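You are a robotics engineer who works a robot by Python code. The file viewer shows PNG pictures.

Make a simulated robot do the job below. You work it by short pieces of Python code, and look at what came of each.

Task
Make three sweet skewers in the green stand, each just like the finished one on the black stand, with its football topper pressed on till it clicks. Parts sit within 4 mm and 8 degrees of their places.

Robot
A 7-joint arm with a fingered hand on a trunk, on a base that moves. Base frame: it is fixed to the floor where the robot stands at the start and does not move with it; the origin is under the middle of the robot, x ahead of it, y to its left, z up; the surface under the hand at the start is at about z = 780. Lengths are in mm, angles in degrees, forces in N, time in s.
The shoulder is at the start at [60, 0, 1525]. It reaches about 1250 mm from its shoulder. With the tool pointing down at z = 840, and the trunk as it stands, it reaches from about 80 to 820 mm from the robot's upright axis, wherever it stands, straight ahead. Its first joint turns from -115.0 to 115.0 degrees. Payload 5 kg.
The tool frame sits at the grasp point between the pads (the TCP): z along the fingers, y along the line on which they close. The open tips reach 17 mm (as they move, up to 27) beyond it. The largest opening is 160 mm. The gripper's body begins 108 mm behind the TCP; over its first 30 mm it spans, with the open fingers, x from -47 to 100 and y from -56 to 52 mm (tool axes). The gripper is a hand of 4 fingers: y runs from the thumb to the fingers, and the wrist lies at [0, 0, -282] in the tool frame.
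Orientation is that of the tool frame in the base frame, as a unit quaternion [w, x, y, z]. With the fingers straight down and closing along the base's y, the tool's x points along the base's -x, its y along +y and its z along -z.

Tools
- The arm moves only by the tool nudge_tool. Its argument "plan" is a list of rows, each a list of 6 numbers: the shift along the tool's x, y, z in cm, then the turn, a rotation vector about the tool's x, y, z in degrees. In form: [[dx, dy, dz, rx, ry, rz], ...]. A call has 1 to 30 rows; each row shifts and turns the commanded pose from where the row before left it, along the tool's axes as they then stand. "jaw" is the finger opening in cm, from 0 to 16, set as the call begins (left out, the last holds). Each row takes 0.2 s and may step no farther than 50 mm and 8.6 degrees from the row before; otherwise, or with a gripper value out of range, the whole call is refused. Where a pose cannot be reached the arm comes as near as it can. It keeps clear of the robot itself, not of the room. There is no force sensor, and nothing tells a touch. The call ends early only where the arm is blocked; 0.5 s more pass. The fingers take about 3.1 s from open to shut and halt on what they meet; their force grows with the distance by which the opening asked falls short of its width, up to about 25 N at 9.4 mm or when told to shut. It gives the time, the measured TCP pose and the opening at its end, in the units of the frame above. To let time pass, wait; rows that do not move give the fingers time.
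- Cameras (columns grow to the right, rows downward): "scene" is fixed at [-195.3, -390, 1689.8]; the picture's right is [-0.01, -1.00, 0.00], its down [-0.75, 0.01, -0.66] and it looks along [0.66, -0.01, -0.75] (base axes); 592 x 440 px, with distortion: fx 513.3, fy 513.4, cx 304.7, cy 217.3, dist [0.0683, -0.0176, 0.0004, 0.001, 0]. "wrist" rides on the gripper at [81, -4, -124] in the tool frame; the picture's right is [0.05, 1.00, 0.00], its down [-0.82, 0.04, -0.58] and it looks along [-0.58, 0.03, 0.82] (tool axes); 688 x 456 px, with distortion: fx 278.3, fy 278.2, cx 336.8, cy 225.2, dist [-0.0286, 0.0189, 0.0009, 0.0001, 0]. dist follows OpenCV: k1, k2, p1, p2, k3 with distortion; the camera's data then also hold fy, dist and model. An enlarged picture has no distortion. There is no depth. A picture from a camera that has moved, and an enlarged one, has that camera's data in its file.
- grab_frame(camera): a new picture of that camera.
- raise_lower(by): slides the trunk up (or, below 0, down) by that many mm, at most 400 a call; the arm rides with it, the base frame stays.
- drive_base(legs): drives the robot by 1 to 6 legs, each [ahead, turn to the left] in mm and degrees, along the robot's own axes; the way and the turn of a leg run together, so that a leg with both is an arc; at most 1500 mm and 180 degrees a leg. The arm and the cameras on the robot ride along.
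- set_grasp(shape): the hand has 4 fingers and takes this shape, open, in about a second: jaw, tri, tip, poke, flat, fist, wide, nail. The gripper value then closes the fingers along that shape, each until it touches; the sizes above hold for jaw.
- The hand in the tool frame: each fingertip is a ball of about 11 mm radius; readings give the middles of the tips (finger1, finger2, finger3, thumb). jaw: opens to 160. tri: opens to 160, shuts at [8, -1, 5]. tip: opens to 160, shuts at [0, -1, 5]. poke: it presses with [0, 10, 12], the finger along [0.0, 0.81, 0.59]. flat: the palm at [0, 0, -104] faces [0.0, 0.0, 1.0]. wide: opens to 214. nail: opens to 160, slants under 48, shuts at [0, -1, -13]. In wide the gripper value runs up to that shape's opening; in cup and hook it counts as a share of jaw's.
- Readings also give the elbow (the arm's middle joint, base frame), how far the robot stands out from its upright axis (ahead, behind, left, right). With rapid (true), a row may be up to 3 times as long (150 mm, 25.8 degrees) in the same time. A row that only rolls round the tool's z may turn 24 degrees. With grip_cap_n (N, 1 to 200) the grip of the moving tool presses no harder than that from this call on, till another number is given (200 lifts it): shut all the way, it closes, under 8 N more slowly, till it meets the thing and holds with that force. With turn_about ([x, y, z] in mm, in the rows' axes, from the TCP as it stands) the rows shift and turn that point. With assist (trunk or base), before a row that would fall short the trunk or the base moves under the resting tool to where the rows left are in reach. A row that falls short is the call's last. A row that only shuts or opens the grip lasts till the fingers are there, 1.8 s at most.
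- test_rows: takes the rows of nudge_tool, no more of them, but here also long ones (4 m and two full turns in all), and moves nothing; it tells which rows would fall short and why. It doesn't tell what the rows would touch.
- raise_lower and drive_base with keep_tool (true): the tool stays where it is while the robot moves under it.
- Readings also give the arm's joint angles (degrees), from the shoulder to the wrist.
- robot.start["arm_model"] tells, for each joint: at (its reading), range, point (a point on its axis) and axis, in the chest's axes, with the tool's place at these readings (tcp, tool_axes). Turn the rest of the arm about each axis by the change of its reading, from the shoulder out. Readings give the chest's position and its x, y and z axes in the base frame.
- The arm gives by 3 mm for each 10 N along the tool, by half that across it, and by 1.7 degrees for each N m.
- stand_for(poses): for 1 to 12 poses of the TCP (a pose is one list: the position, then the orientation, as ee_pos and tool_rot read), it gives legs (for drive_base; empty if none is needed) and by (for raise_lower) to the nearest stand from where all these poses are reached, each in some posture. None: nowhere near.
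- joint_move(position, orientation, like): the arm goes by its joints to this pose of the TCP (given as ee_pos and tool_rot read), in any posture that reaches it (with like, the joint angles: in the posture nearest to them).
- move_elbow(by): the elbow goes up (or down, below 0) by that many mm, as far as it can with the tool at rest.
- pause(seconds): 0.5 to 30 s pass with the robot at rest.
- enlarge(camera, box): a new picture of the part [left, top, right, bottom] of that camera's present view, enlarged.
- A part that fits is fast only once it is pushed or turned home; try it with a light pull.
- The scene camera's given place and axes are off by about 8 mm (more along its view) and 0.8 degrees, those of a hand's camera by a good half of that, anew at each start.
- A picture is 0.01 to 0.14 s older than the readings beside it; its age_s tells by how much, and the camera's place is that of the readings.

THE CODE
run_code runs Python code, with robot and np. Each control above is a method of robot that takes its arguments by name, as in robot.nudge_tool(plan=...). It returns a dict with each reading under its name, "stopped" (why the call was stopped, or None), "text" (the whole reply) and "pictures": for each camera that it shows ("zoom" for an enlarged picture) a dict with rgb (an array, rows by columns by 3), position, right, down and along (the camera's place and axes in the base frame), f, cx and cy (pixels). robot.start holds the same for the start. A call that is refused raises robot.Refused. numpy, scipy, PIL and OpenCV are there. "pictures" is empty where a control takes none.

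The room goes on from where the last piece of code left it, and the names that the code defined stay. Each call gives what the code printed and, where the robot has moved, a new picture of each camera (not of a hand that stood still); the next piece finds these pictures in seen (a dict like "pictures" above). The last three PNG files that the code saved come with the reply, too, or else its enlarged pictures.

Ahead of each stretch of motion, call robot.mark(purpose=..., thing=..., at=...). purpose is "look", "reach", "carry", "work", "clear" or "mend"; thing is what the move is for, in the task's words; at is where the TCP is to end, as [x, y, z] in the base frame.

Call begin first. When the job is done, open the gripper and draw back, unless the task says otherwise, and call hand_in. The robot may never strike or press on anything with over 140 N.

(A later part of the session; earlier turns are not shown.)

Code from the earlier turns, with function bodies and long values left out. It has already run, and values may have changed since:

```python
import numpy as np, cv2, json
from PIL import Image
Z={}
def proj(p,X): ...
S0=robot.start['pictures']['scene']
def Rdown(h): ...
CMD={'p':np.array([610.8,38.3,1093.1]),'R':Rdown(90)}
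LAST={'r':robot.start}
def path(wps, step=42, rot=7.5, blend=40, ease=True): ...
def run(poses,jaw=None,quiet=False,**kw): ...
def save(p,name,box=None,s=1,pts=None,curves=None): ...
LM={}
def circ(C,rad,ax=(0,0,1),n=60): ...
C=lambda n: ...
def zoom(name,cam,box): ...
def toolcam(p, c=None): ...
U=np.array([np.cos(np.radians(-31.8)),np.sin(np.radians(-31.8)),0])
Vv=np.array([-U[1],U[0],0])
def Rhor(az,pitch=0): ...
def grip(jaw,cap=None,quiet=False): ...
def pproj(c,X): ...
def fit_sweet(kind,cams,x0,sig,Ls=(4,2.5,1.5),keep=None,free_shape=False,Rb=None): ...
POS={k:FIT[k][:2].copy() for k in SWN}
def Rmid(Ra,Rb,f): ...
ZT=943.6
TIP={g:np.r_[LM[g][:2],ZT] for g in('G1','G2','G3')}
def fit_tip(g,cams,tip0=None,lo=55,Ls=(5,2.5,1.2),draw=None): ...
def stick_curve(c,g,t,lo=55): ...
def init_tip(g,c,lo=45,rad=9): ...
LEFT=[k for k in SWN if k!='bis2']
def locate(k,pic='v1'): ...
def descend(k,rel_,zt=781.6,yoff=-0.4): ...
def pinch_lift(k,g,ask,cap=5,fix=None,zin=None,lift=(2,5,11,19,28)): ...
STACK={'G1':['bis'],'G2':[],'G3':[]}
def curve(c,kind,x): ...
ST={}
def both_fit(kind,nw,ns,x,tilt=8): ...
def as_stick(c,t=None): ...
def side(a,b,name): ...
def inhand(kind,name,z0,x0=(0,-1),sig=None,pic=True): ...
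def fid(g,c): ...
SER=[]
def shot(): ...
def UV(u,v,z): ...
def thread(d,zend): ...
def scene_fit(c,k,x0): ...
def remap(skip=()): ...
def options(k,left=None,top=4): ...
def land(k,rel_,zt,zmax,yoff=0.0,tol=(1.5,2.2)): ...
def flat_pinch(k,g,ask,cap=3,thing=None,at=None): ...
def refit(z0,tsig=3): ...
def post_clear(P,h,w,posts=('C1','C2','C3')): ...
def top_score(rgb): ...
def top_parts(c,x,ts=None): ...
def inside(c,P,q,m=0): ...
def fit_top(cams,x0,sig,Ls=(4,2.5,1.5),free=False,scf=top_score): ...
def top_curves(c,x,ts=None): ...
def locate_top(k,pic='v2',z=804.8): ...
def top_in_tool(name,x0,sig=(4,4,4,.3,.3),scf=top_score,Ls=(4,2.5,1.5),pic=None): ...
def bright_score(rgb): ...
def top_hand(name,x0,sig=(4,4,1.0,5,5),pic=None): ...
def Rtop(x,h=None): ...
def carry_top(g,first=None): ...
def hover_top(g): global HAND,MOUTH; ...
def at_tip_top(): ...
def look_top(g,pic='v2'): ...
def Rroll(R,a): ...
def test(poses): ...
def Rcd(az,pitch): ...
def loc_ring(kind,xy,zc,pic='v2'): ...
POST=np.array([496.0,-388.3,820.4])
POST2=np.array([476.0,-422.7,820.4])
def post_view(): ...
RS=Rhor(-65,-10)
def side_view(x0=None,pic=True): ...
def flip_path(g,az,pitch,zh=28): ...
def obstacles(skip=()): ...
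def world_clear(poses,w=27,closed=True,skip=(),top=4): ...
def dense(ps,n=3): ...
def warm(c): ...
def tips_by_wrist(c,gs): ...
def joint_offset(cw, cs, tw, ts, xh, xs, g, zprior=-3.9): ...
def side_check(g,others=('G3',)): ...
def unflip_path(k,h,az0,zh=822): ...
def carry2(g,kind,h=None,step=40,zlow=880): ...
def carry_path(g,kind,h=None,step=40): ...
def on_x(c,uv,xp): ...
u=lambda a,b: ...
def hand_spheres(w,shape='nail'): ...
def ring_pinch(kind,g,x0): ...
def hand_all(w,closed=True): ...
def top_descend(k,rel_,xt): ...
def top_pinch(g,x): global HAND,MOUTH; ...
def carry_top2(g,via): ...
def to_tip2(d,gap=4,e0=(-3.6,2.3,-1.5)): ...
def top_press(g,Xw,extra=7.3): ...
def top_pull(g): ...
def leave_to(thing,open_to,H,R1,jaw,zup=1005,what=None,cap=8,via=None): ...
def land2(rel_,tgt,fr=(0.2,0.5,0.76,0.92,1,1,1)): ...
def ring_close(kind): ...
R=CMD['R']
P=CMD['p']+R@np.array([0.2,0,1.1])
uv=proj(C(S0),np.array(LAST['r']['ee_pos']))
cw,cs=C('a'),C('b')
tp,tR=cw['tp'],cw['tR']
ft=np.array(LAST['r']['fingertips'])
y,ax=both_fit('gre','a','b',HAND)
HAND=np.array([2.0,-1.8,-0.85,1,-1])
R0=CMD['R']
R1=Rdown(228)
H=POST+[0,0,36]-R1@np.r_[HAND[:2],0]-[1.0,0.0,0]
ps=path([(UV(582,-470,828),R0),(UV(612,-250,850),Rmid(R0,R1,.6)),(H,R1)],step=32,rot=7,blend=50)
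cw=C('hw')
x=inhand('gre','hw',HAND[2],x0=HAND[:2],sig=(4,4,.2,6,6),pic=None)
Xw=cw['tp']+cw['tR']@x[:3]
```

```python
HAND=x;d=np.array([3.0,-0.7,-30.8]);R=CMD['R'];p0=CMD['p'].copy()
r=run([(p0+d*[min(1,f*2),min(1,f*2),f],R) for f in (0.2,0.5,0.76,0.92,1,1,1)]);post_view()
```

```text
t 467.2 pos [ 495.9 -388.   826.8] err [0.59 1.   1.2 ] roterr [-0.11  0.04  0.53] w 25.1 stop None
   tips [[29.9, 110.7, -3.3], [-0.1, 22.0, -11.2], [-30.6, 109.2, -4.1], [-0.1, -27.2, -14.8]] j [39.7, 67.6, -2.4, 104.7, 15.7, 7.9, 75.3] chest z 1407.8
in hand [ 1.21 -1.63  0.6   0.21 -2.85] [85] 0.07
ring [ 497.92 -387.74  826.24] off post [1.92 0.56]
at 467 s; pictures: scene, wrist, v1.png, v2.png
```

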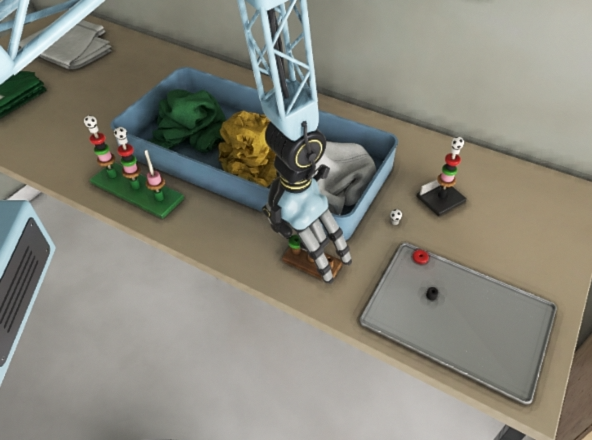

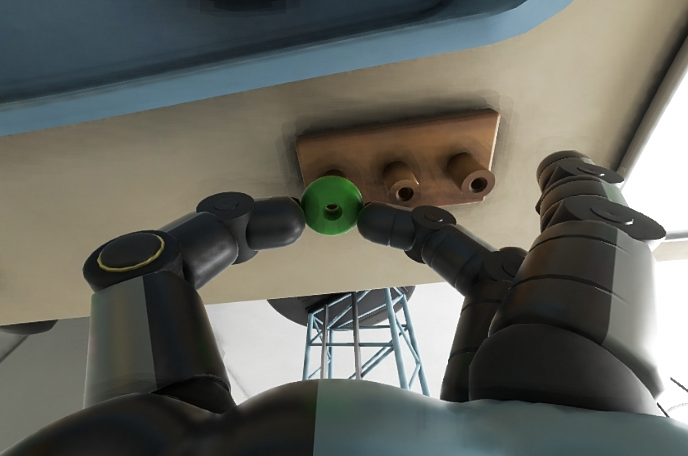

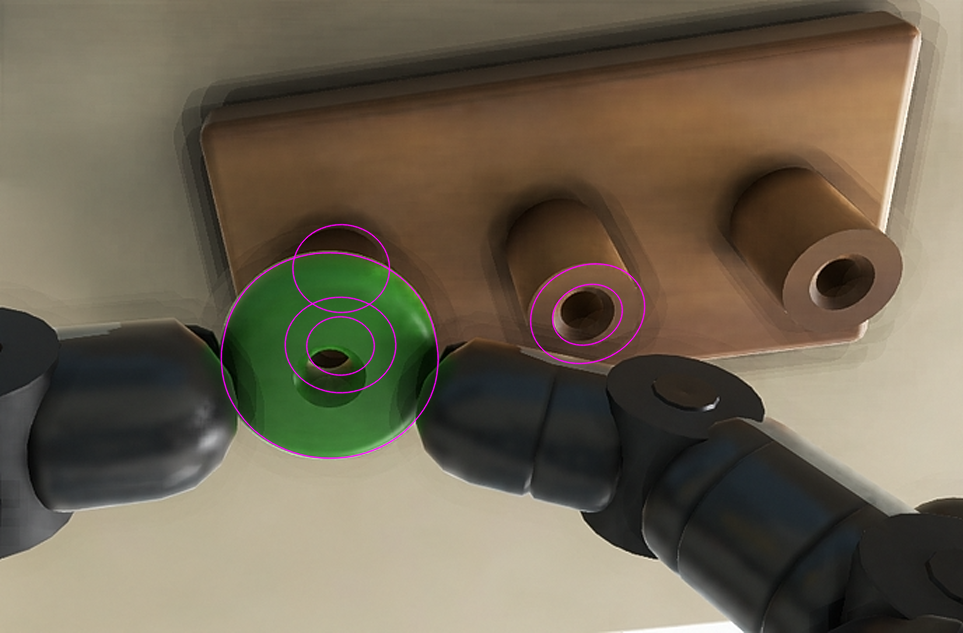

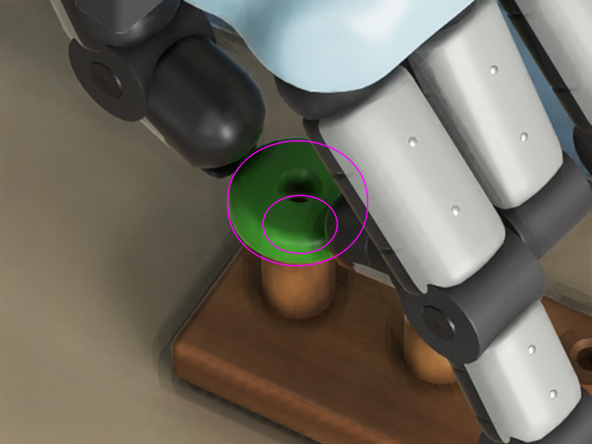

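```python
R0=CMD['R'];p0=CMD['p'].copy()
grip(39,quiet=True)
PG=np.r_[POST[:2]+[1,0.3],826.3]-RS@np.array([1.2,-1.0,-4.8]);PRE=PG-RS[:,2]*38+[0,0,4]
ps=path([(p0+[0,0,30],R0),(PG-RS[:,2]*55+[0,0,42],Rmid(R0,RS,.6)),(PRE,RS)],step=30,rot=7.5,blend=25)
t=test(ps+[(PG,RS)]).split('\n')[0];print(len(ps),t)
robot.mark(purpose='mend',thing='green ring',at=PG.tolist())
if t.startswith('every'):
    r=run(ps+[ps[-1]]*2);xs,xw,xz=side_view(np.r_[POST[:2]+[1,0.3],826.3,0,0])
```

```text
14 every row is in reach
t 472.0 pos [ 482.8 -358.3  835.3] err [0.61 0.3  0.42] roterr [-0.04 -0.09  0.46] w 38.2 stop None
   tips [[29.6, 124.9, -14.8], [-0.1, 29.2, -11.0], [-29.6, 124.2, -14.2], [0.4, -32.9, -14.4]] j [26.2, 96.4, 4.3, 110.8, 39.4, -104.1, 103.6] chest z 1411.3
scene [ 497.29 -388.19  826.3    -0.27   -0.99] [90] 0.05
wrist [ 497.82 -387.12  826.3     1.7     0.05] [90] 0.07 in tool [-3.57 -1.22 33.61]
wrist by size [ 498.29 -388.12  825.43    0.94   -0.27] [90] 0.06 in tool [-4.24 -1.22 34.86]
at 472 s; pictures: scene, wrist, v1.png, v2.png
```

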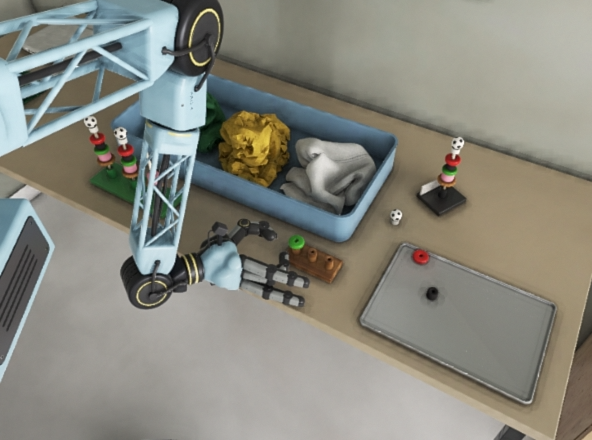

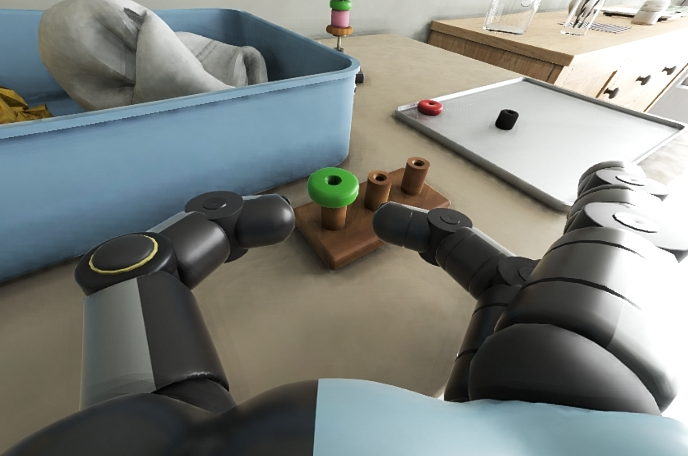

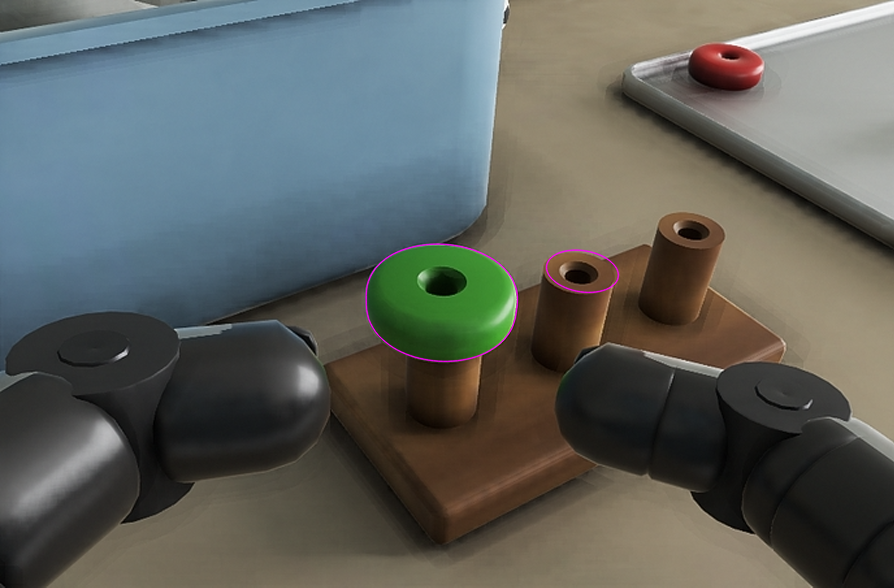

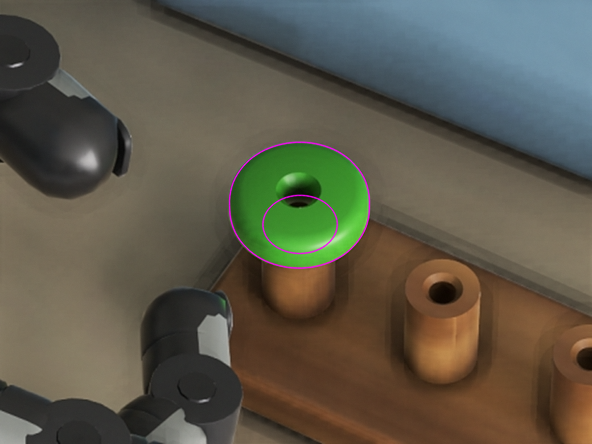

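```python
RING=np.r_[xs[:2],826.3];relr=np.array([-3.9,-1.2,34.2])
R=CMD['R'];p0=CMD['p'].copy();d=R@(relr-np.array([1.1,-1.5,-4.8]))
dz=R@np.array([0,0,(R.T@d)[2]]);dl=d-dz
r=run([(p0+dl*min(1,f*1.8)+dz*f,R) for f in (0.2,0.5,0.76,0.92,1,1,1)])
xs,xw,xz=side_view(np.r_[RING,0,0],pic=False)
cw,cs=C('sw'),C('ss');tp,tR=cw['tp'],cw['tR'];ft=np.array(LAST['r']['fingertips'])
print('scene ring in tool',tR.T@(xs[:3]-tp))
save(cs,'v2',curves=[curve(cs,'gre',xs)]+[pproj(cs,circ(tp+tR@ft[i],rr,tp+tR@ft[i]-cs['position'])) for i,rr in((1,11),(3,13))],s=1.4)
```

```text
t 473.5 pos [ 498.1 -394.   822.9] err [ 0.32 -1.25 -0.29] roterr [0.05 0.05 0.46] w 38.2 stop None
   tips [[29.6, 124.9, -14.8], [-0.1, 29.2, -11.0], [-29.6, 124.2, -14.2], [0.4, -32.9, -14.4]] j [27.5, 96.4, 2.3, 106.9, 37.3, -100.1, 102.2] chest z 1411.3
scene [ 497.48 -388.18  826.3     0.64   -0.16] [90] 0.07
wrist [ 497.28 -387.34  826.3     2.34    1.  ] [90] 0.11 in tool [ 1.92 -2.1  -6.76]
wrist by size [ 498.21 -389.5   824.05   -0.15   -0.2 ] [90] 0.05 in tool [ 0.12 -2.   -4.05]
scene ring in tool [ 2.07 -1.91 -5.93]
at 474 s; pictures: scene, wrist, v2.png
```

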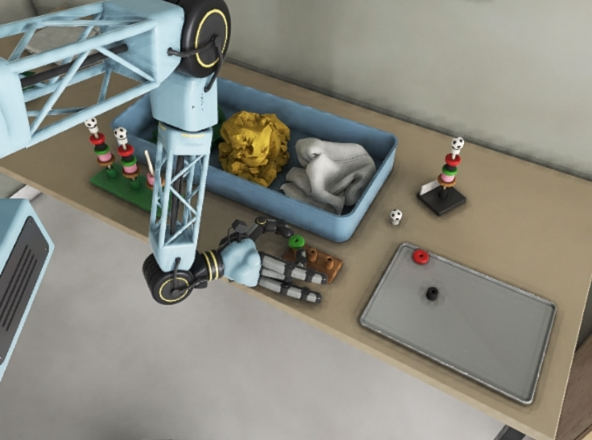

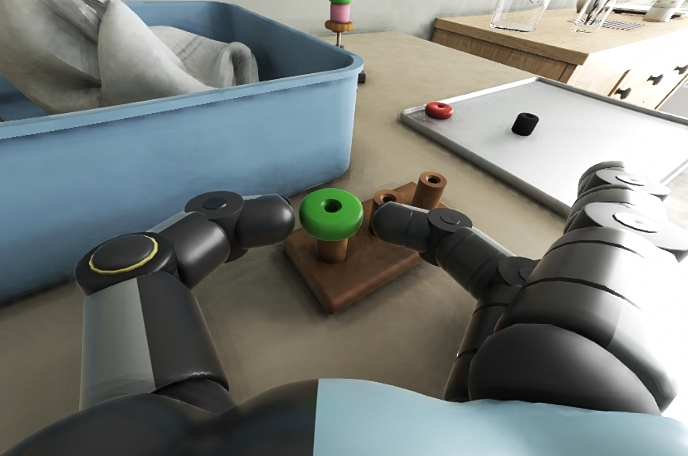

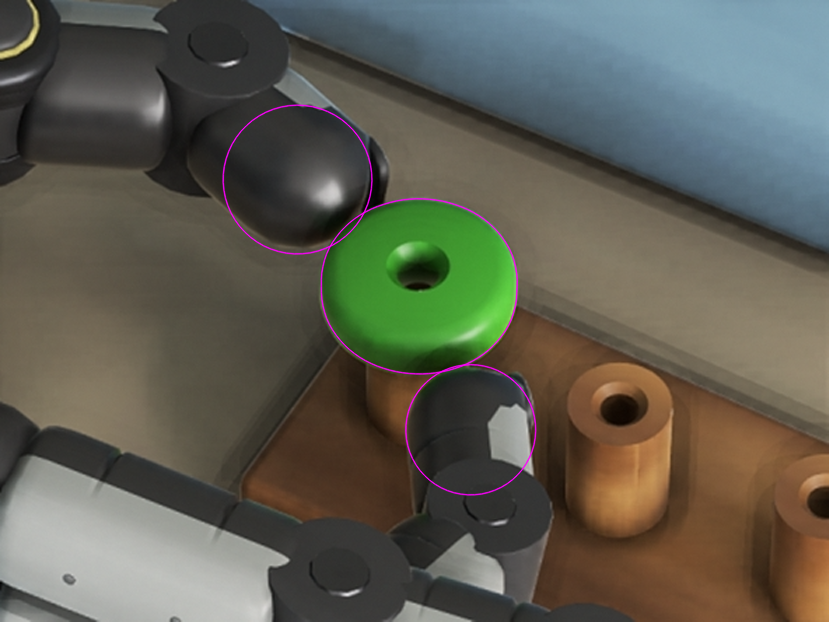

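```python
R=CMD['R'];P=CMD['p'].copy();SER.clear();shot()
grip(21,3,quiet=True);run([(P,R)]*3,quiet=True);shot()
robot.mark(purpose='carry',thing='green ring',at=[*LM['G3'][:2].tolist(),925])
run([(P+[0,0,z],R) for z in (0.7,2,4.5,8,10,10)],quiet=True);shot()
for r_,p in SER:
    tc=toolcam(p);x,sh,ne,md,E=fit_sweet('gre',[tc],[1.0,-1.8,-5,0,-80],(4,4,3,8,8),Ls=(5,2.5,1.5));print(r_['t'],r_['gripper_width'],r_['fingertips'][1],r_['fingertips'][3],x,ne,round(md,2))
ims=[cv2.resize(p['rgb'][20:440,60:630].astype(np.uint8),None,fx=.7,fy=.7) for r_,p in SER];Image.fromarray(np.hstack(ims)).save('v1.png')
HS=x.copy()
cS=C('hs')
zoom('st','scene',[60,100,190,200]);c=C('st')
for g in('G1','G2'):
    y,ts,ne,md=fit_top([c],[*LM[g][:2],955,0,0],[5,5,.01,3,3],Ls=(6,3,1.5));print(g,y,ne,md)
    if ne[0][0]>25: TIP[g]=np.r_[LM[g][:2]+(y[:2]-LM[g][:2])*137/149,ZT]
save(c,'v2')
for az in(-28,-22,-16,-10):
    R1=Rcd(az,8);dn=[(np.r_[TIP['G3'][:2],z]-R1@HS[:3],R1) for z in np.arange(972,907,-4)]
    print(az,world_clear(dn,skip=('G3',),top=3),'| open',world_clear(dn[-1:],w=32,closed=False,skip=('G3',),top=2))
```

```text
473.5 38.2 [-0.1, 29.2, -11.0] [0.4, -32.9, -14.4] [  0.18  -1.98  -4.38   0.14 -79.77] [89] 0.03
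475.6 26.3 [-0.2, 21.4, -12.1] [0.3, -27.5, -13.9] [  0.03  -1.51  -2.59  -0.35 -79.54] [83] 0.05
477.0 26.3 [-0.2, 21.4, -12.1] [0.3, -27.5, -13.9] [ -0.13  -1.45  -2.52  -0.29 -80.03] [84] 0.06
G1 [745.39  70.58 955.    -3.08   2.68] [(65, 58)] 0.13404720940936246
G2 [706.28  -3.66 955.    -1.19   7.84] [(66, 55)] 0.2438766483086471
-28 [('G2red', (6.3, 14, 'fing')), ('G2gre', (7.2, 16, 'idle')), ('table', (7.7, 16, 'cam'))] | open [('G1gre', (4.3, 0, 'idle')), ('G2red', (4.7, 0, 'fing'))]
-22 [('table', (7.1, 16, 'cam')), ('G2red', (11.5, 14, 'fing')), ('G2gre', (12.0, 14, 'idle'))] | open [('table', (7.1, 0, 'cam')), ('G2red', (10.2, 0, 'fing'))]
-16 [('table', (6.2, 16, 'cam')), ('G2red', (16.9, 14, 'fing')), ('G2gre', (17.4, 14, 'idle'))] | open [('table', (6.2, 0, 'cam')), ('G2red', (15.9, 0, 'fing'))]
-10 [('table', (5.4, 16, 'cam')), ('G3pin', (22.4, 16, 'thumb')), ('G2red', (22.5, 16, 'fing'))] | open [('table', (5.4, 0, 'cam')), ('G2red', (21.6, 0, 'fing'))]
at 477 s; pictures: scene, wrist, v1.png, v2.png
```

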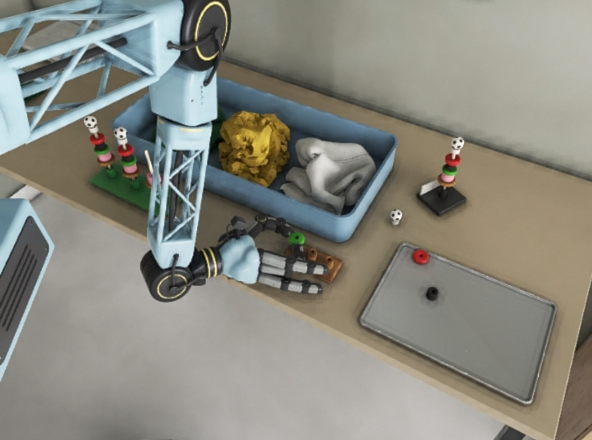

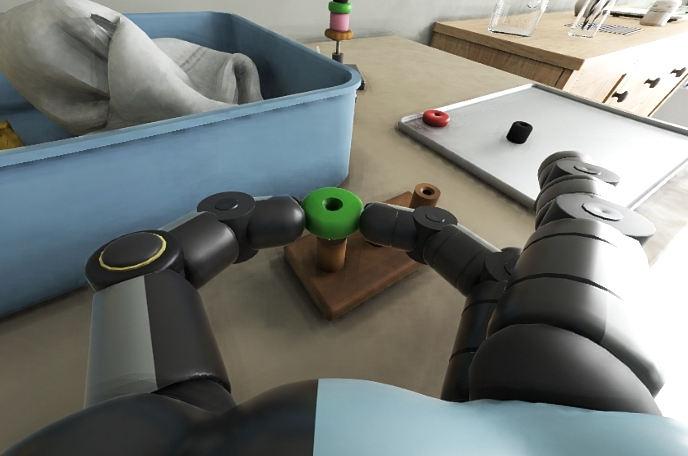

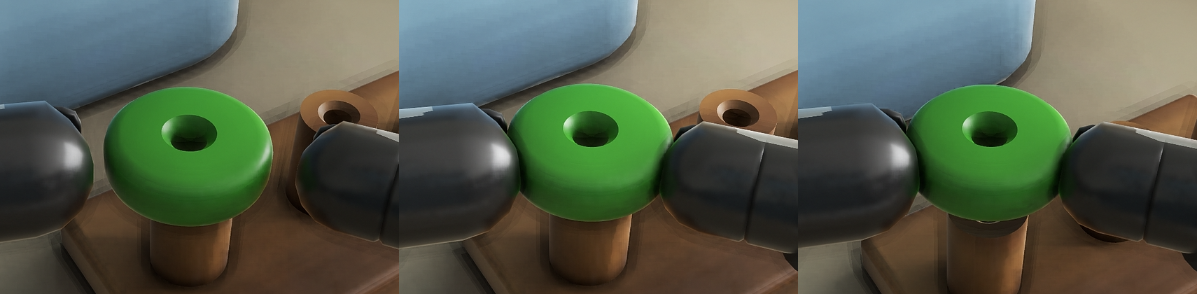

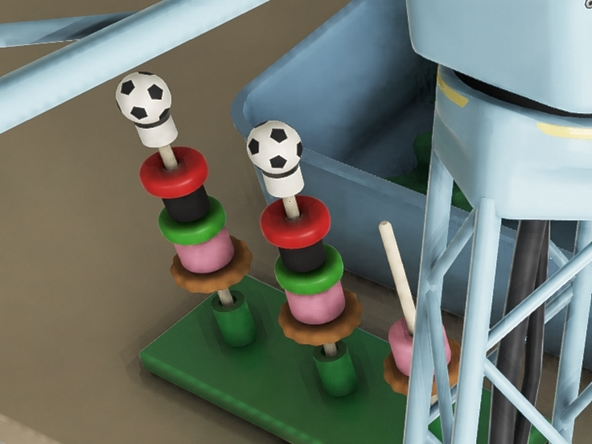

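```python
HS=np.array([0.7,-1.5,-3.8,-0.3,-79.8])
def flip_path(g,az,pitch,zh=26):
    R1=Rcd(az,pitch);H=TIP[g]+[0,0,zh]-R1@HS[:3]-np.array([-2.5,2.3,0]);vg=LM[g]@Vv
    Rf=lambda f:Rroll(Rhor(-65+(az+65)*min(1,f*1.1),-10+(pitch+10)*f),-180*f)
    wps=[(UV(608,-58,878),Rf(.08)),(UV(584,0,932),Rf(.33)),(UV(570,90,968),Rf(.62)),(UV(564,vg-90,982),Rf(.9)),(UV(564,vg-3,980),Rf(1)),(H,R1)]
    return path(wps,step=34,rot=8.3,blend=30)
ps=flip_path('G3',-16,8);wc=world_clear(dense(ps),skip=('C1',),top=4);print(len(ps),wc);t=test(ps+[(ps[-1][0]-[0,0,48],ps[-1][1])]);print(t[:100])
if t.startswith('every') and wc[0][1][0]>8:
    r=run(ps+[ps[-1]]*2)
    zoom('hw','wrist',[255,110,415,270]);zoom('hw2','wrist',[110,20,530,290]);uv=proj(C(S0),np.r_[LM['G3'][:2],ZT]);zoom('hs','scene',[uv[0]-55,uv[1]-45,uv[0]+55,uv[1]+45])
    cw,cw2,cs=C('hw'),C('hw2'),C('hs');tc=toolcam(Z['hw']);x,sh,ne,md,E=fit_sweet('gre',[tc],HS,(3,3,.3,6,6),Ls=(4,2.5,1.5));print(x,ne,md)
    Xw=cw['tp']+cw['tR']@x[:3];print(Xw,TIP['G3'])
    save(cw2,'v1',curves=[stick_curve(cw2,'G3',TIP['G3'],50)],s=1.4);save(cs,'v2',curves=[curve(cs,'gre',np.r_[Xw,0,0]),stick_curve(cs,'G3',TIP['G3'],40)],s=1.5)
```

```text
26 [('bin', (17.9, 0, 'thumb')), ('C2', (18.8, 0, 'fing')), ('G2ball', (19.4, 77, 'fing')), ('table', (19.5, 0, 'idle'))]
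every row is in reach
fingertips at the last pose, as now bent (base frame): [[697.0, 44.0, 893.0], 
t 482.8 pos [666.2 -61.8 973.5] err [-3.48  3.75  2.68] roterr [ 0.08 -0.19  0.53] w 26.2 stop None
   tips [[30.0, 111.5, -3.2], [-0.2, 21.4, -12.1], [-30.5, 110.4, -3.8], [0.3, -27.5, -13.9]] j [-46.8, 102.6, -30.0, 115.9, 61.4, -88.6, -42.3] chest z 1408.0
[  0.23  -1.5   -2.94   0.45 -79.88] [85] 0.027385603821386464
[662.99 -62.9  972.62] [663.24 -63.69 943.6 ]
at 483 s; pictures: scene, wrist, v1.png, v2.png
```

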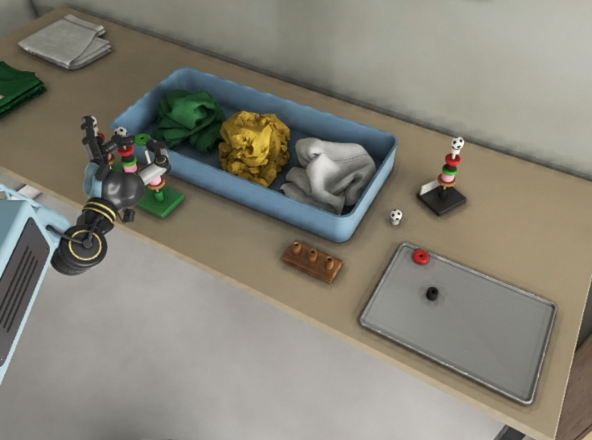

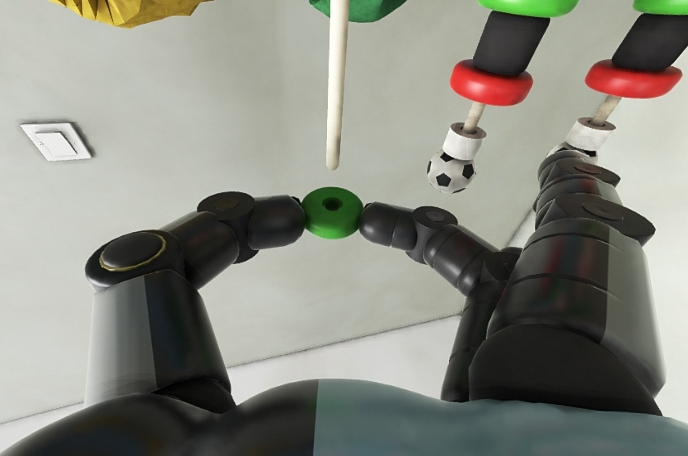

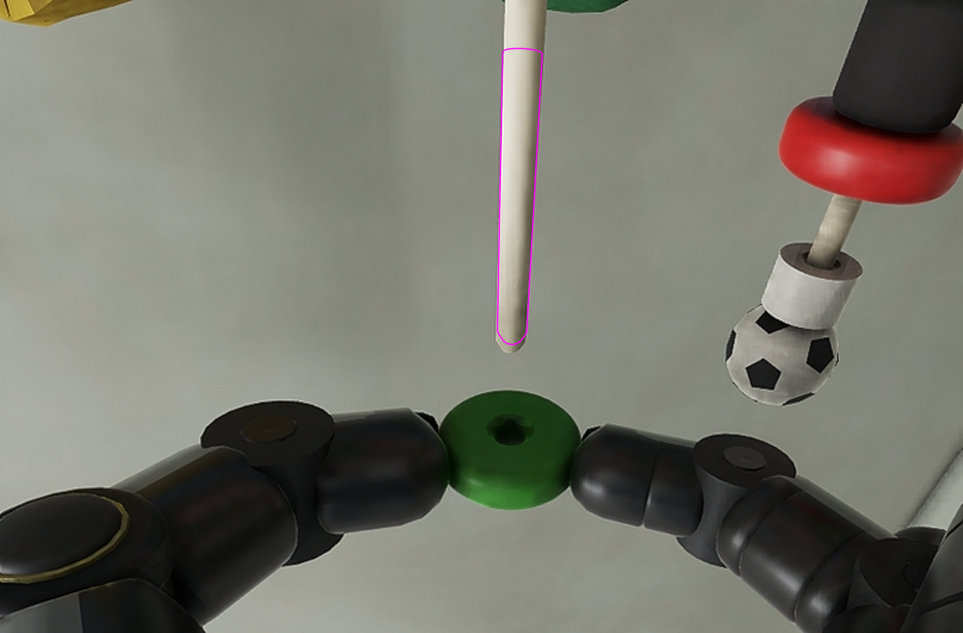

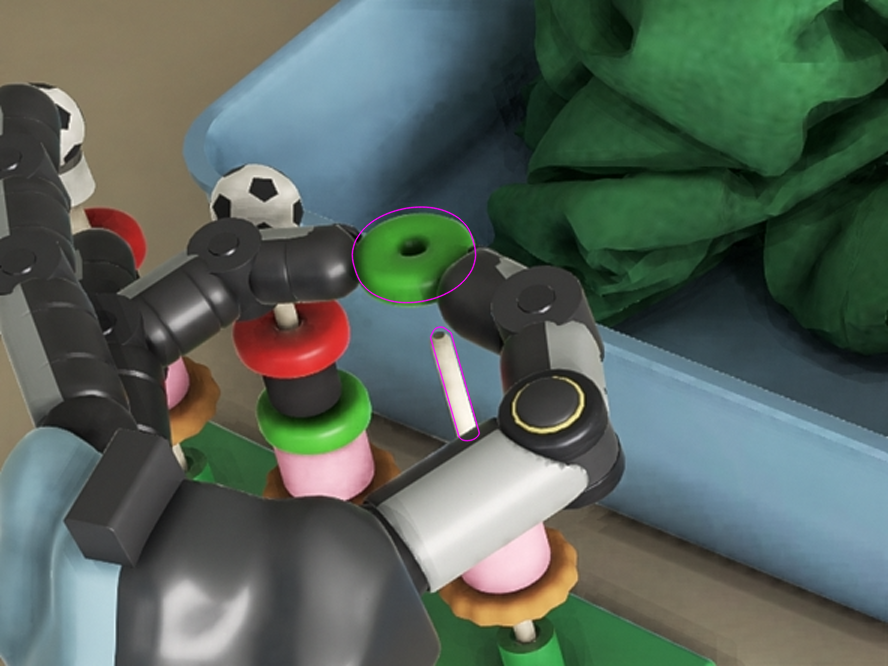

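```python
t3s,ne,md=fit_tip('G3',[as_stick(cs)],init_tip('G3',as_stick(cs),30,rad=8),lo=30,Ls=(2,1.2));print('G3 scene',t3s,ne,md)
xs,sh,ne,md,E=fit_sweet('gre',[cs],[*(Xw-[1,0,1]),0,0],[4,4,.01,2,2],Ls=(5,2.5,1.5));print('ring scene',xs,ne,md)
tw=tips_by_wrist(cw2,{'G3':t3s})
e,ring,T_,rin=joint_offset(cw,cs,tw,{'G3':t3s},x,xs,'G3',-3.5);d=T_['G3']-ring;print(d,rin)
TIP['G3']=t3s;HS[:3]=rin;EH=e.copy()
def side_check(g):
    zoom('hw','wrist',[255,110,415,270]);zoom('hw2','wrist',[200,20,470,290]);uv=proj(C(S0),np.r_[LM[g][:2],ZT]);zoom('hs','scene',[uv[0]-55,uv[1]-45,uv[0]+55,uv[1]+45])
    cw,cw2,cs=C('hw'),C('hw2'),C('hs');tc=toolcam(Z['hw']);x,sh,ne,md,E=fit_sweet('gre',[tc],HS,(3,3,.3,6,6),Ls=(4,2.5,1.5));print('in hand',x,ne,round(md,2))
    Xw=cw['tp']+cw['tR']@x[:3]
    xs,sh,ne,md,E=fit_sweet('gre',[cs],[*(Xw+EH),0,0],[4,4,.01,2,2],Ls=(5,2.5,1.5));print('ring scene',xs,ne,round(md,2))
    tw=tips_by_wrist(cw2,{g:TIP[g]})
    e,ring,T_,rin=joint_offset(cw,cs,tw,{g:TIP[g]},x,xs,g,HS[2])
    a=save(cw,None,curves=[curve(tc,'gre',x),stick_curve(cw,g,tw[g],45)]);b=save(cs,None,curves=[curve(cs,'gre',xs),stick_curve(cs,g,T_[g],35)])
    side(a[:,130:560],b[:,60:500],'v1');return T_[g]-ring
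if np.linalg.norm(d[:2])<6:
    R=CMD['R'];p0=CMD['p'].copy();dd=d+[0.8,0.3,11.5]
    r=run([(p0+dd*[min(1,f*2),min(1,f*2),f],R) for f in (0.2,0.55,0.85,1,1,1)]);EH=EH*0.5;d=side_check('G3');print(d)
```

```text
G3 scene [661.35 -63.87 943.6 ] [128] 0.07243836064053097
ring scene [662.05 -63.33 971.62  -1.16   1.32] [75] 0.09354448914298795
G3 by wrist [660.07 -62.93] [141] 0.11
e [-0.05 -0.47 -0.81] zin -3.55 ring [662.41 -63.23 971.34] {'G3': array([661.35, -63.81])} cost 0.13
[ -1.06  -0.59 -27.74] [ 0.62 -1.51 -3.55]
t 484.0 pos [666.9 -63.5 955.4] err [-2.52  2.34  0.82] roterr [ 0.15 -0.2   0.62] w 26.2 stop None
   tips [[30.0, 111.5, -3.2], [-0.2, 21.4, -12.1], [-30.5, 110.4, -3.8], [0.3, -27.5, -13.9]] j [-45.3, 103.6, -28.7, 113.6, 61.4, -89.9, -43.8] chest z 1411.4
in hand [  0.35  -1.5   -3.12   0.34 -80.08] [79] 0.03
ring scene [662.58 -63.17 954.25  -2.21   1.37] [74] 0.1
G3 by wrist [661.89 -64.9 ] [140] 0.06
e [-0.42  0.85  0.07] zin -3.62 ring [662.54 -63.17 954.33] {'G3': array([661.34, -63.95])} cost 0.14
[ -1.2   -0.78 -10.73]
at 484 s; pictures: scene, wrist, v1.png
```

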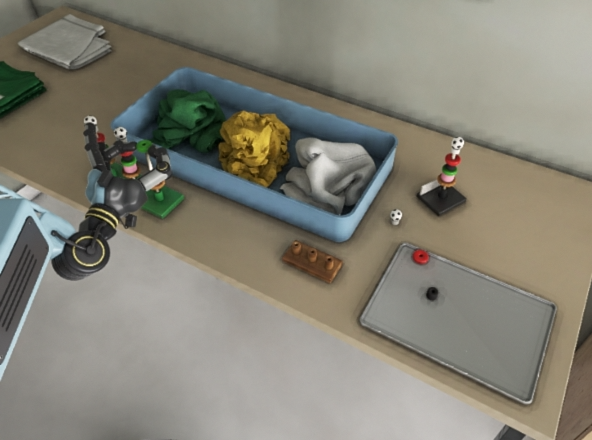

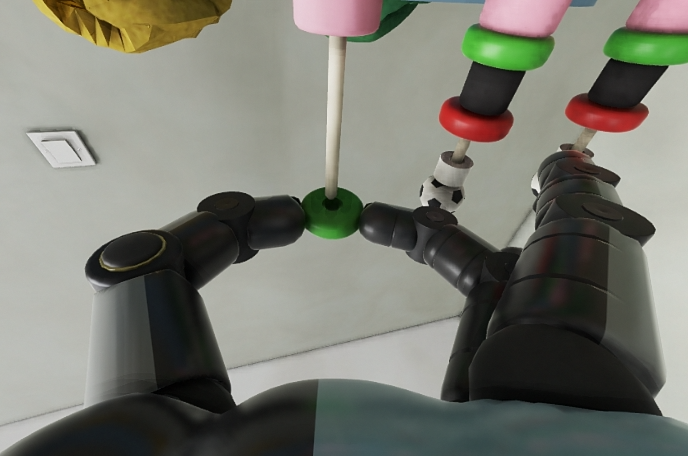

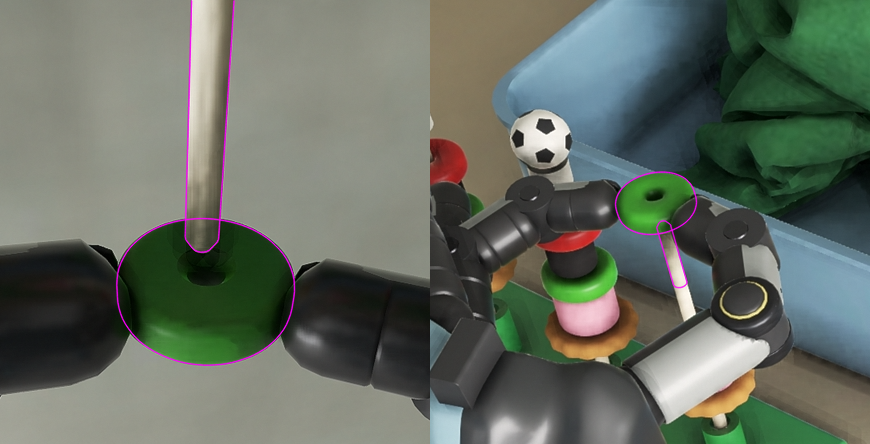

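```python
R=CMD['R'];p0=CMD['p']+[-1.0,-0.7,0]
r=run([(p0-[0,0,z],R) for z in (0.5,2,4.5,8,13,20,27,31,31)])
uv=proj(C(S0),np.r_[LM['G3'][:2],ZT-15]);zoom('hs','scene',[uv[0]-60,uv[1]-45,uv[0]+50,uv[1]+45]);save(Z['hs'],'v1',s=1.3)
remap();options('black2');options('red1')
```

```text
t 486.3 pos [665.7 -65.8 924.4] err [-2.72  0.74  0.82] roterr [ 0.15 -0.2   0.62] w 26.2 stop None
   tips [[30.0, 111.5, -3.2], [-0.2, 21.4, -12.1], [-30.5, 110.4, -3.8], [0.3, -27.5, -13.9]] j [-39.8, 104.3, -25.1, 109.5, 59.0, -94.7, -47.8] chest z 1411.3
black2 [-0.06 -2.1 ]; red1 [-0.16 -1.63]; 
tray turned 0.28 moved [-0.11 -1.86] resid 0.0
black2 ['222:36.8/48.2', '250:35.1/37.0', '206:26.1/21.3', '266:39.2/8.1']
red1 ['256:1.5/5.3', '226:1.4/10.8', '210:-2.7/12.4', '272:-3.0/10.0']
at 486 s; pictures: scene, wrist, v1.png
```

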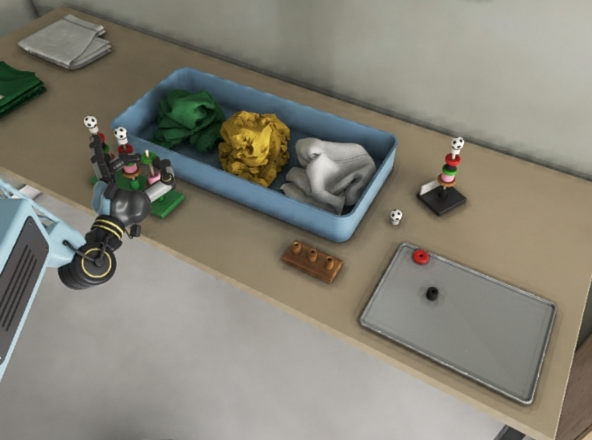

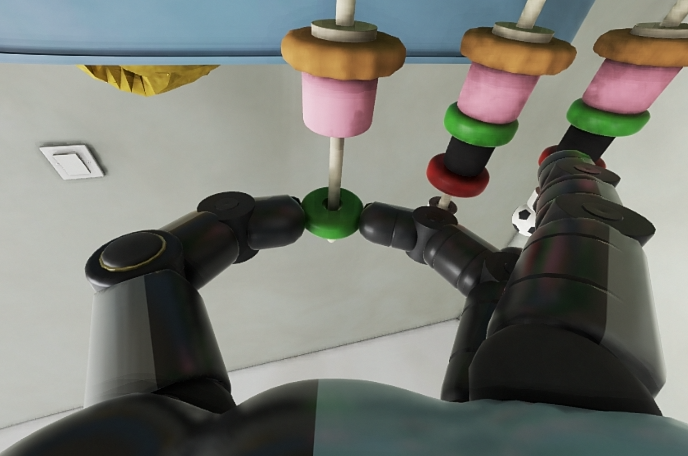

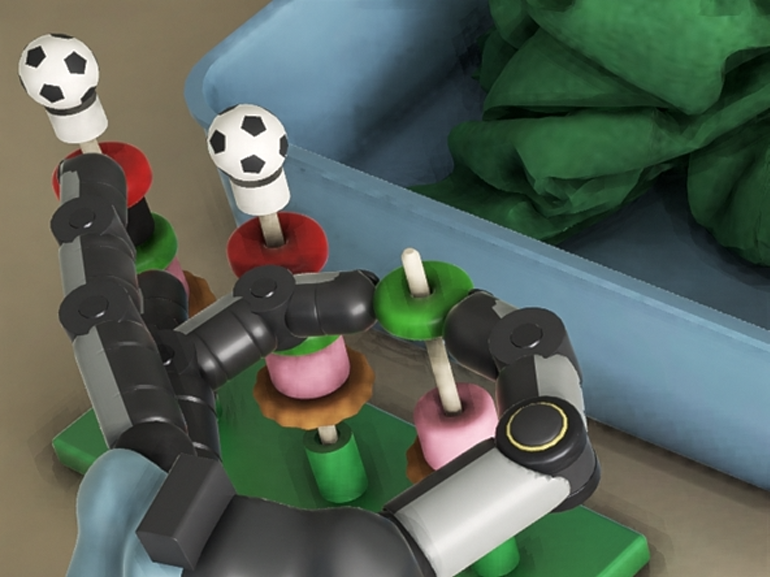

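```python
STACK['G3'].append('gre')
def unflip_path(k,h,az0,zh=822):
    p0=CMD['p'].copy();R0=CMD['R'];H=np.r_[POS[k],zh]-np.array([3,-1.5,0.7]);az1=h+90-360
    Rf=lambda f:Rroll(Rhor(az0+(az1-az0)*f,8-98*f),-180*(1-f))
    b=p0-U*52+[0,0,8]
    wps=[(b,R0),(UV(512,195,958),Rf(.2)),(UV(535,55,956),Rf(.42)),(UV(580,-90,942),Rf(.64)),(H*0.75+0.25*UV(580,-90,0)+[0,0,0.25*zh+85],Rf(.87)),(H+[0,0,40],Rf(1)),(H,Rf(1))]
    return path(wps,step=46,rot=8.4,blend=30)
ps=unflip_path('black2',226,-16);wc=world_clear(dense(ps),w=32,closed=False,top=5);t=test(ps[:29]).split('\n')[0];print(len(ps),wc,t)
if t.startswith('every') and wc[0][1][0]>7:
    robot.mark(purpose='clear',thing='green ring',at=[620,-38,932])
    grip(32,quiet=True)
    zoom('rl','wrist',[180,0,500,280]);save(Z['rl'],'v2')
    c=C('rl');x,sh,ne,md,E=fit_sweet('gre',[c],[*TIP['G3'][:2],879.2,0,0],[4,4,3,4,4],Ls=(5,2.5,1.5));print(x,ne,md,LAST['r']['gripper_width'])
    if ne[0]>35 and abs(x[2]-879)<6:
        robot.mark(purpose='reach',thing='black sweet',at=[*POS['black2'].tolist(),783])
        r=run((ps+[ps[-1]]*2)[:30],grip_cap_n=5)
        rel_,ne,md=locate('black2')
```

```text
30 [('G3stick', (14.9, 0, 'thumb')), ('G2red', (20.5, 0, 'fing')), ('table', (23.1, 0, 'cam')), ('G3gre', (27.0, 0, 'thumb')), ('G1gre', (29.4, 0, 'idle'))] every row is in reach
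[664.5  -65.07 879.48  -0.22   2.99] [58] 0.04966639578924417 32.0
t 494.7 pos [ 384.3 -664.1  824.6] err [ 1.56 -1.2   3.3 ] roterr [-0.06  0.15  0.46] w 31.9 stop None
   tips [[30.1, 124.3, -15.4], [0.2, 26.6, -12.2], [-30.0, 124.9, -15.1], [-0.2, -27.9, -13.7]] j [73.4, 76.0, 14.5, 78.4, -30.0, 29.3, 90.5] chest z 1409.6
black2 seen at [ 384.94 -664.88] vs map [-0.79 -0.48] in tool [ 0.83  0.01 31.03] [78] 0.13
at 495 s; pictures: scene, wrist, v2.png, v1.png
```

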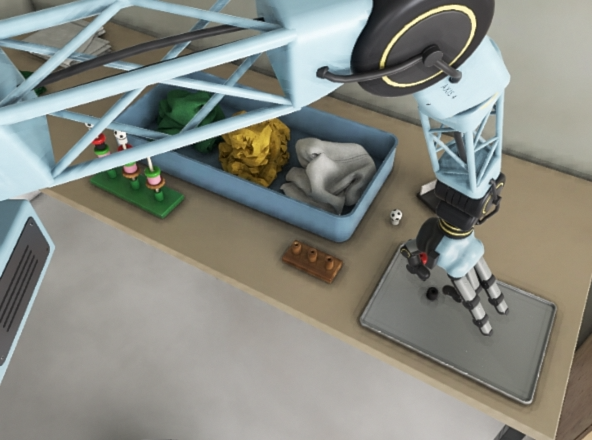

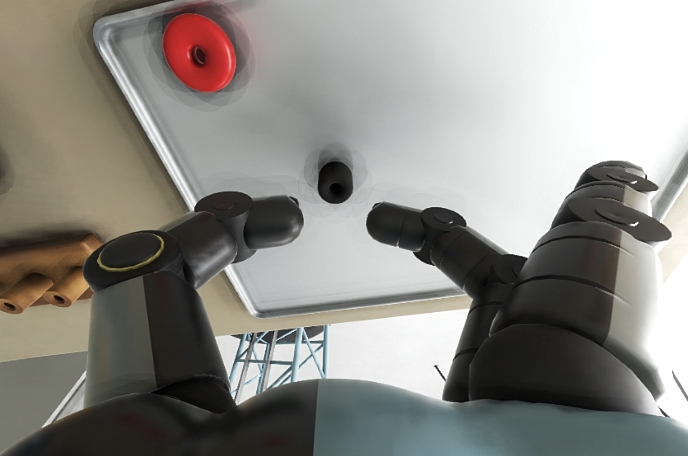

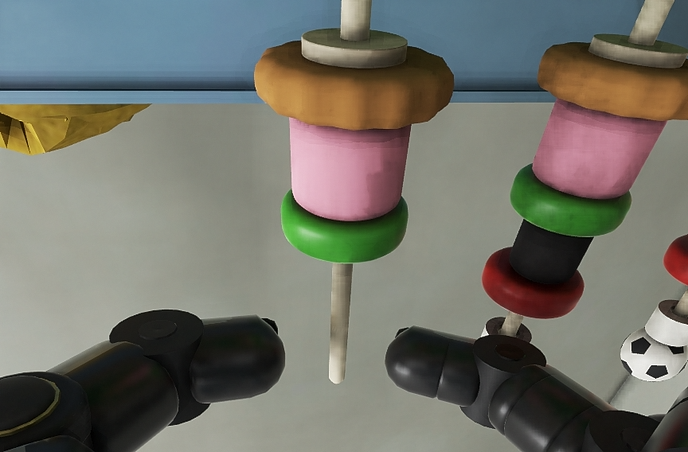

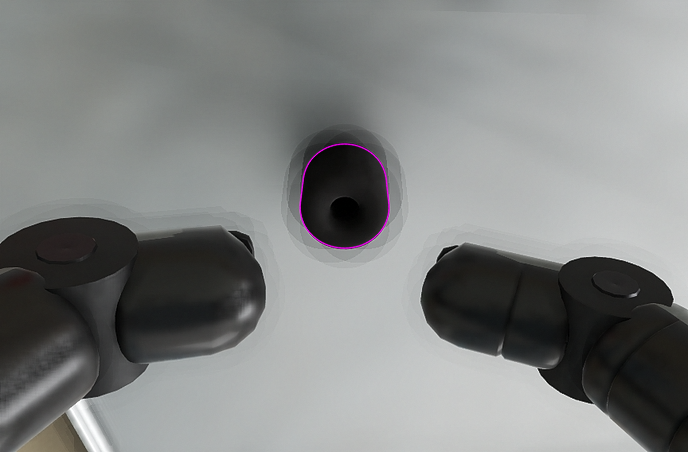

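```python
r=descend('black2',rel_,785.4,-0.8);rel_,ne,md=locate('black2',pic='v2')
if abs(rel_[0])>1.5 or abs(rel_[1]+0.8)>2.2 or r['ee_pos'][2]>785.3:
    R=CMD['R'];P=CMD['p']+R@np.array([rel_[0],rel_[1]+0.8,0])-[0,0,max(0,r['ee_pos'][2]-783.8)]
    r=run([(P,R)]*3);rel_,ne,md=locate('black2',pic='v2')
if abs(rel_[0])<2 and abs(rel_[1]+0.8)<2.8 and r['ee_pos'][2]<785.8:
    HAND=pinch_lift('black2','G3',11,5,zin=-10.8);LEFT.remove('black2')
```

```text
t 496.1 pos [ 385.  -664.8  783.9] err [ 2.23 -0.74  1.8 ] roterr [-0.21  0.09  0.57] w 31.9 stop None
   tips [[30.1, 124.3, -15.4], [0.2, 26.6, -12.2], [-30.0, 124.9, -15.1], [-0.2, -27.9, -13.7]] j [72.5, 80.2, 13.5, 74.9, -29.5, 28.1, 89.8] chest z 1409.6
black2 seen at [ 384.43 -664.87] vs map [-1.31 -0.47] in tool [-0.35  0.54 -9.76] [68] 0.08
t 497.6 pos [ 383.9 -665.6  785.1] err [ 1.13 -1.54  3.  ] roterr [-0.91  0.49  0.31] w 17.9 stop None
   tips [[29.7, 112.8, -6.2], [-0.5, 17.9, -11.9], [-30.5, 114.2, -6.0], [-0.1, -23.3, -14.6]] j [72.0, 79.9, 12.8, 75.2, -29.7, 27.7, 90.5] chest z 1409.7
t 499.1 pos [ 384.3 -663.6  813.6] err [1.53 0.46 3.5 ] roterr [-0.3  -0.13  0.46] w 17.4 stop None
   tips [[30.8, 103.5, 1.5], [-0.2, 17.4, -11.5], [-30.1, 101.9, 1.3], [-0.1, -23.3, -14.6]] j [72.7, 77.0, 13.5, 77.7, -28.7, 28.4, 89.6] chest z 1409.6
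in hand [  1.5   -1.78 -12.    -0.14  -0.04] [66] 0.08
at 499 s; pictures: scene, wrist, v2.png, v1.png
```

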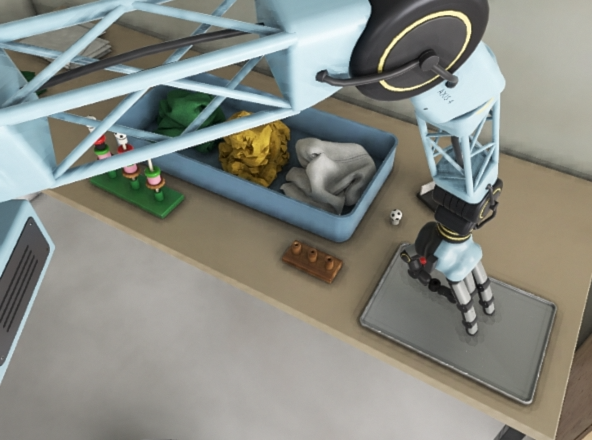

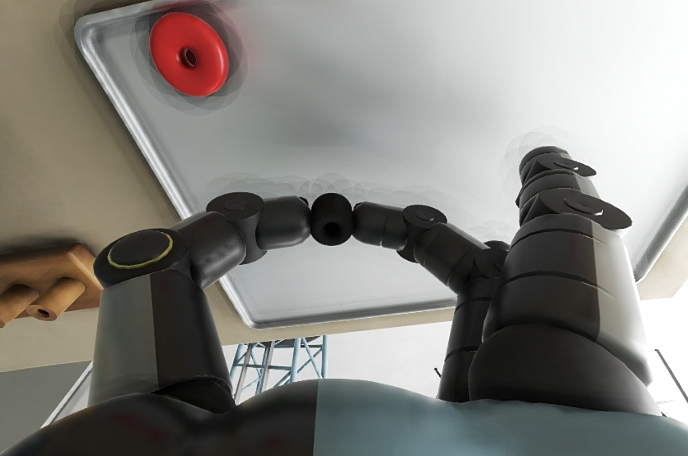

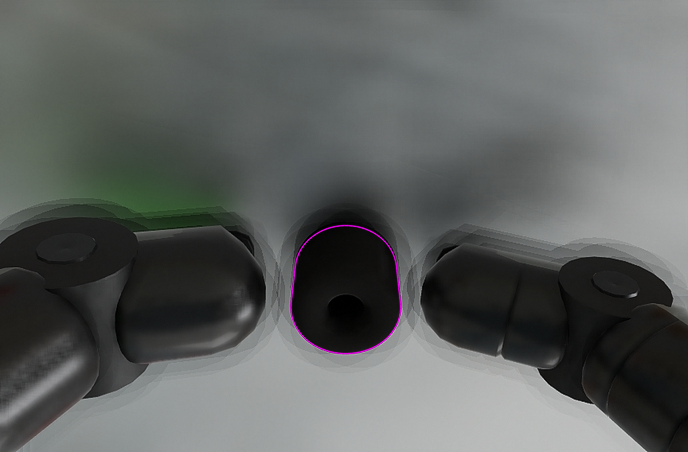

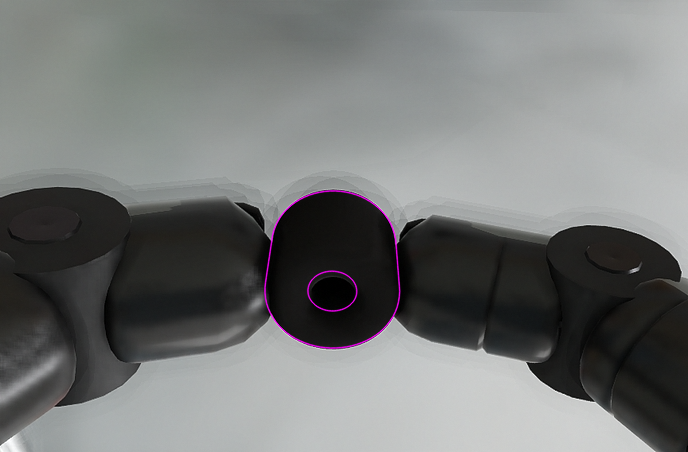

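```python
HAND=np.array([0.75,-1.75,-10.9,0,0])
d=carry2('G3','bla',zlow=886);print(d,ST['agree']);d=refit(-11,1.0);print(d)
```

```text
20 every row is in reach [('bin', (22.5, 18, 'thumb')), ('table', (29.0, 0, 'idle')), ('G3stick', (38.6, 59, 'fing'))]
t 503.7 pos [657.5 -65.2 979.2] err [-2.8  -0.42  1.6 ] roterr [ 0.07 -0.09  0.88] w 17.0 stop None
   tips [[30.8, 103.5, 1.5], [-0.2, 17.4, -11.5], [-30.1, 101.9, 1.3], [-0.1, -23.3, -14.6]] j [-7.1, 53.1, -16.4, 110.6, 37.9, 21.7, 152.5] chest z 1409.1
tip by scene [666.23 -63.55] [136] 0.07
tip by wrist [666.24 -63.17] minus scene [0.01 0.38] [126] 0.11
in hand [  0.81  -1.87 -10.95   0.17   1.83] [56] 0.11
hole [659.15 -66.81 982.5 ] fid gre [663.89 -63.94 879.2   -0.02   0.01] 48 0.05
[  7.08   3.58 -38.9 ] 0.38419355599302907
in hand [  0.85  -1.87 -11.     0.15   1.36] [56] 0.11
[  7.07   3.56 -38.95]
at 504 s; pictures: scene, wrist, v3.png
```

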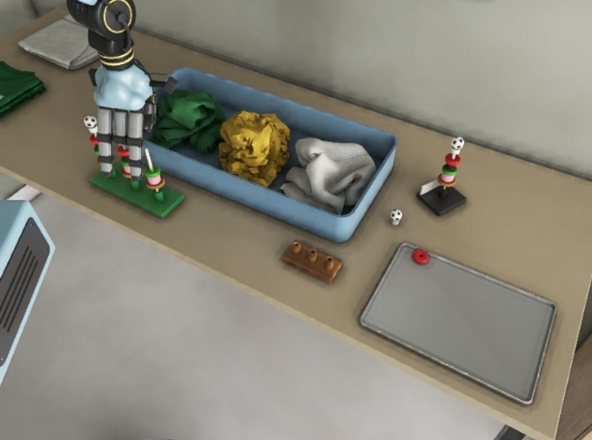

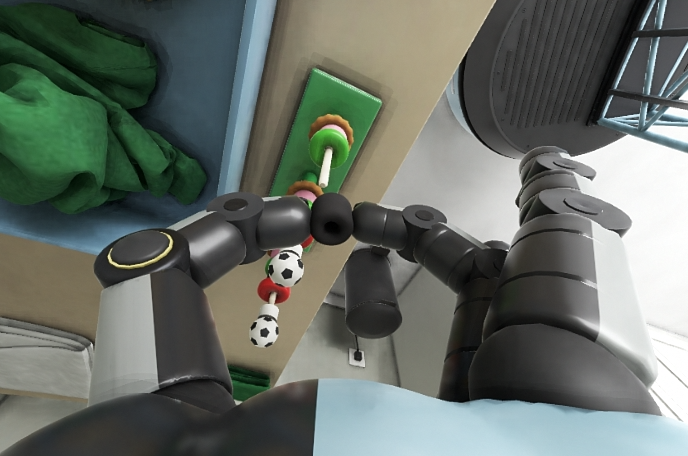

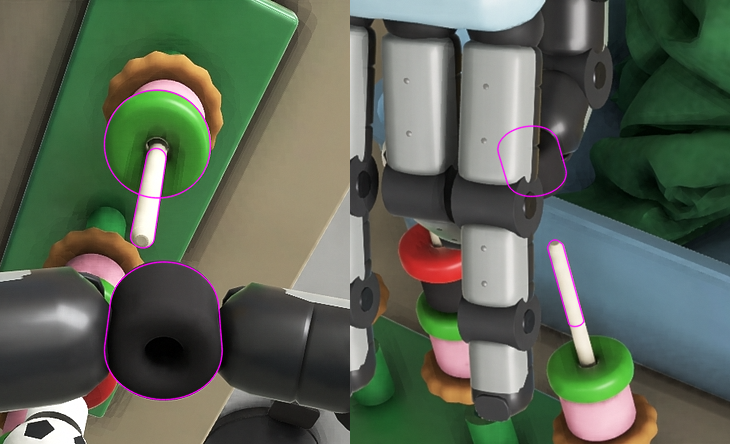

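```python
r=thread(d,887.5)
```

```text
t 505.1 pos [664.6 -59.8 946.6] err [-1.89  3.03  0.43] roterr [ 0.07 -0.09  0.23] w 17.0 stop None
   tips [[30.8, 103.5, 1.5], [-0.2, 17.4, -11.5], [-30.1, 101.9, 1.3], [-0.1, -23.3, -14.6]] j [-6.7, 56.7, -15.3, 108.2, 39.2, 20.4, 152.5] chest z 1409.1
by readings [-0.06 -2.   -6.43] by sight [-0.45 -2.4  -6.43] 51 0.06
left over [-0.33 -2.28 -6.43]
t 507.5 pos [661.7 -63.2 887.4] err [-2.32  2.22  0.33] roterr [ 0.07 -0.09  0.23] w 17.0 stop None
   tips [[30.8, 103.5, 1.5], [-0.2, 17.4, -11.5], [-30.1, 101.9, 1.3], [-0.1, -23.3, -14.6]] j [-4.1, 62.5, -12.2, 105.5, 41.3, 16.5, 150.1] chest z 1409.1
at 508 s; pictures: scene, wrist, v2.png, v1.png
```

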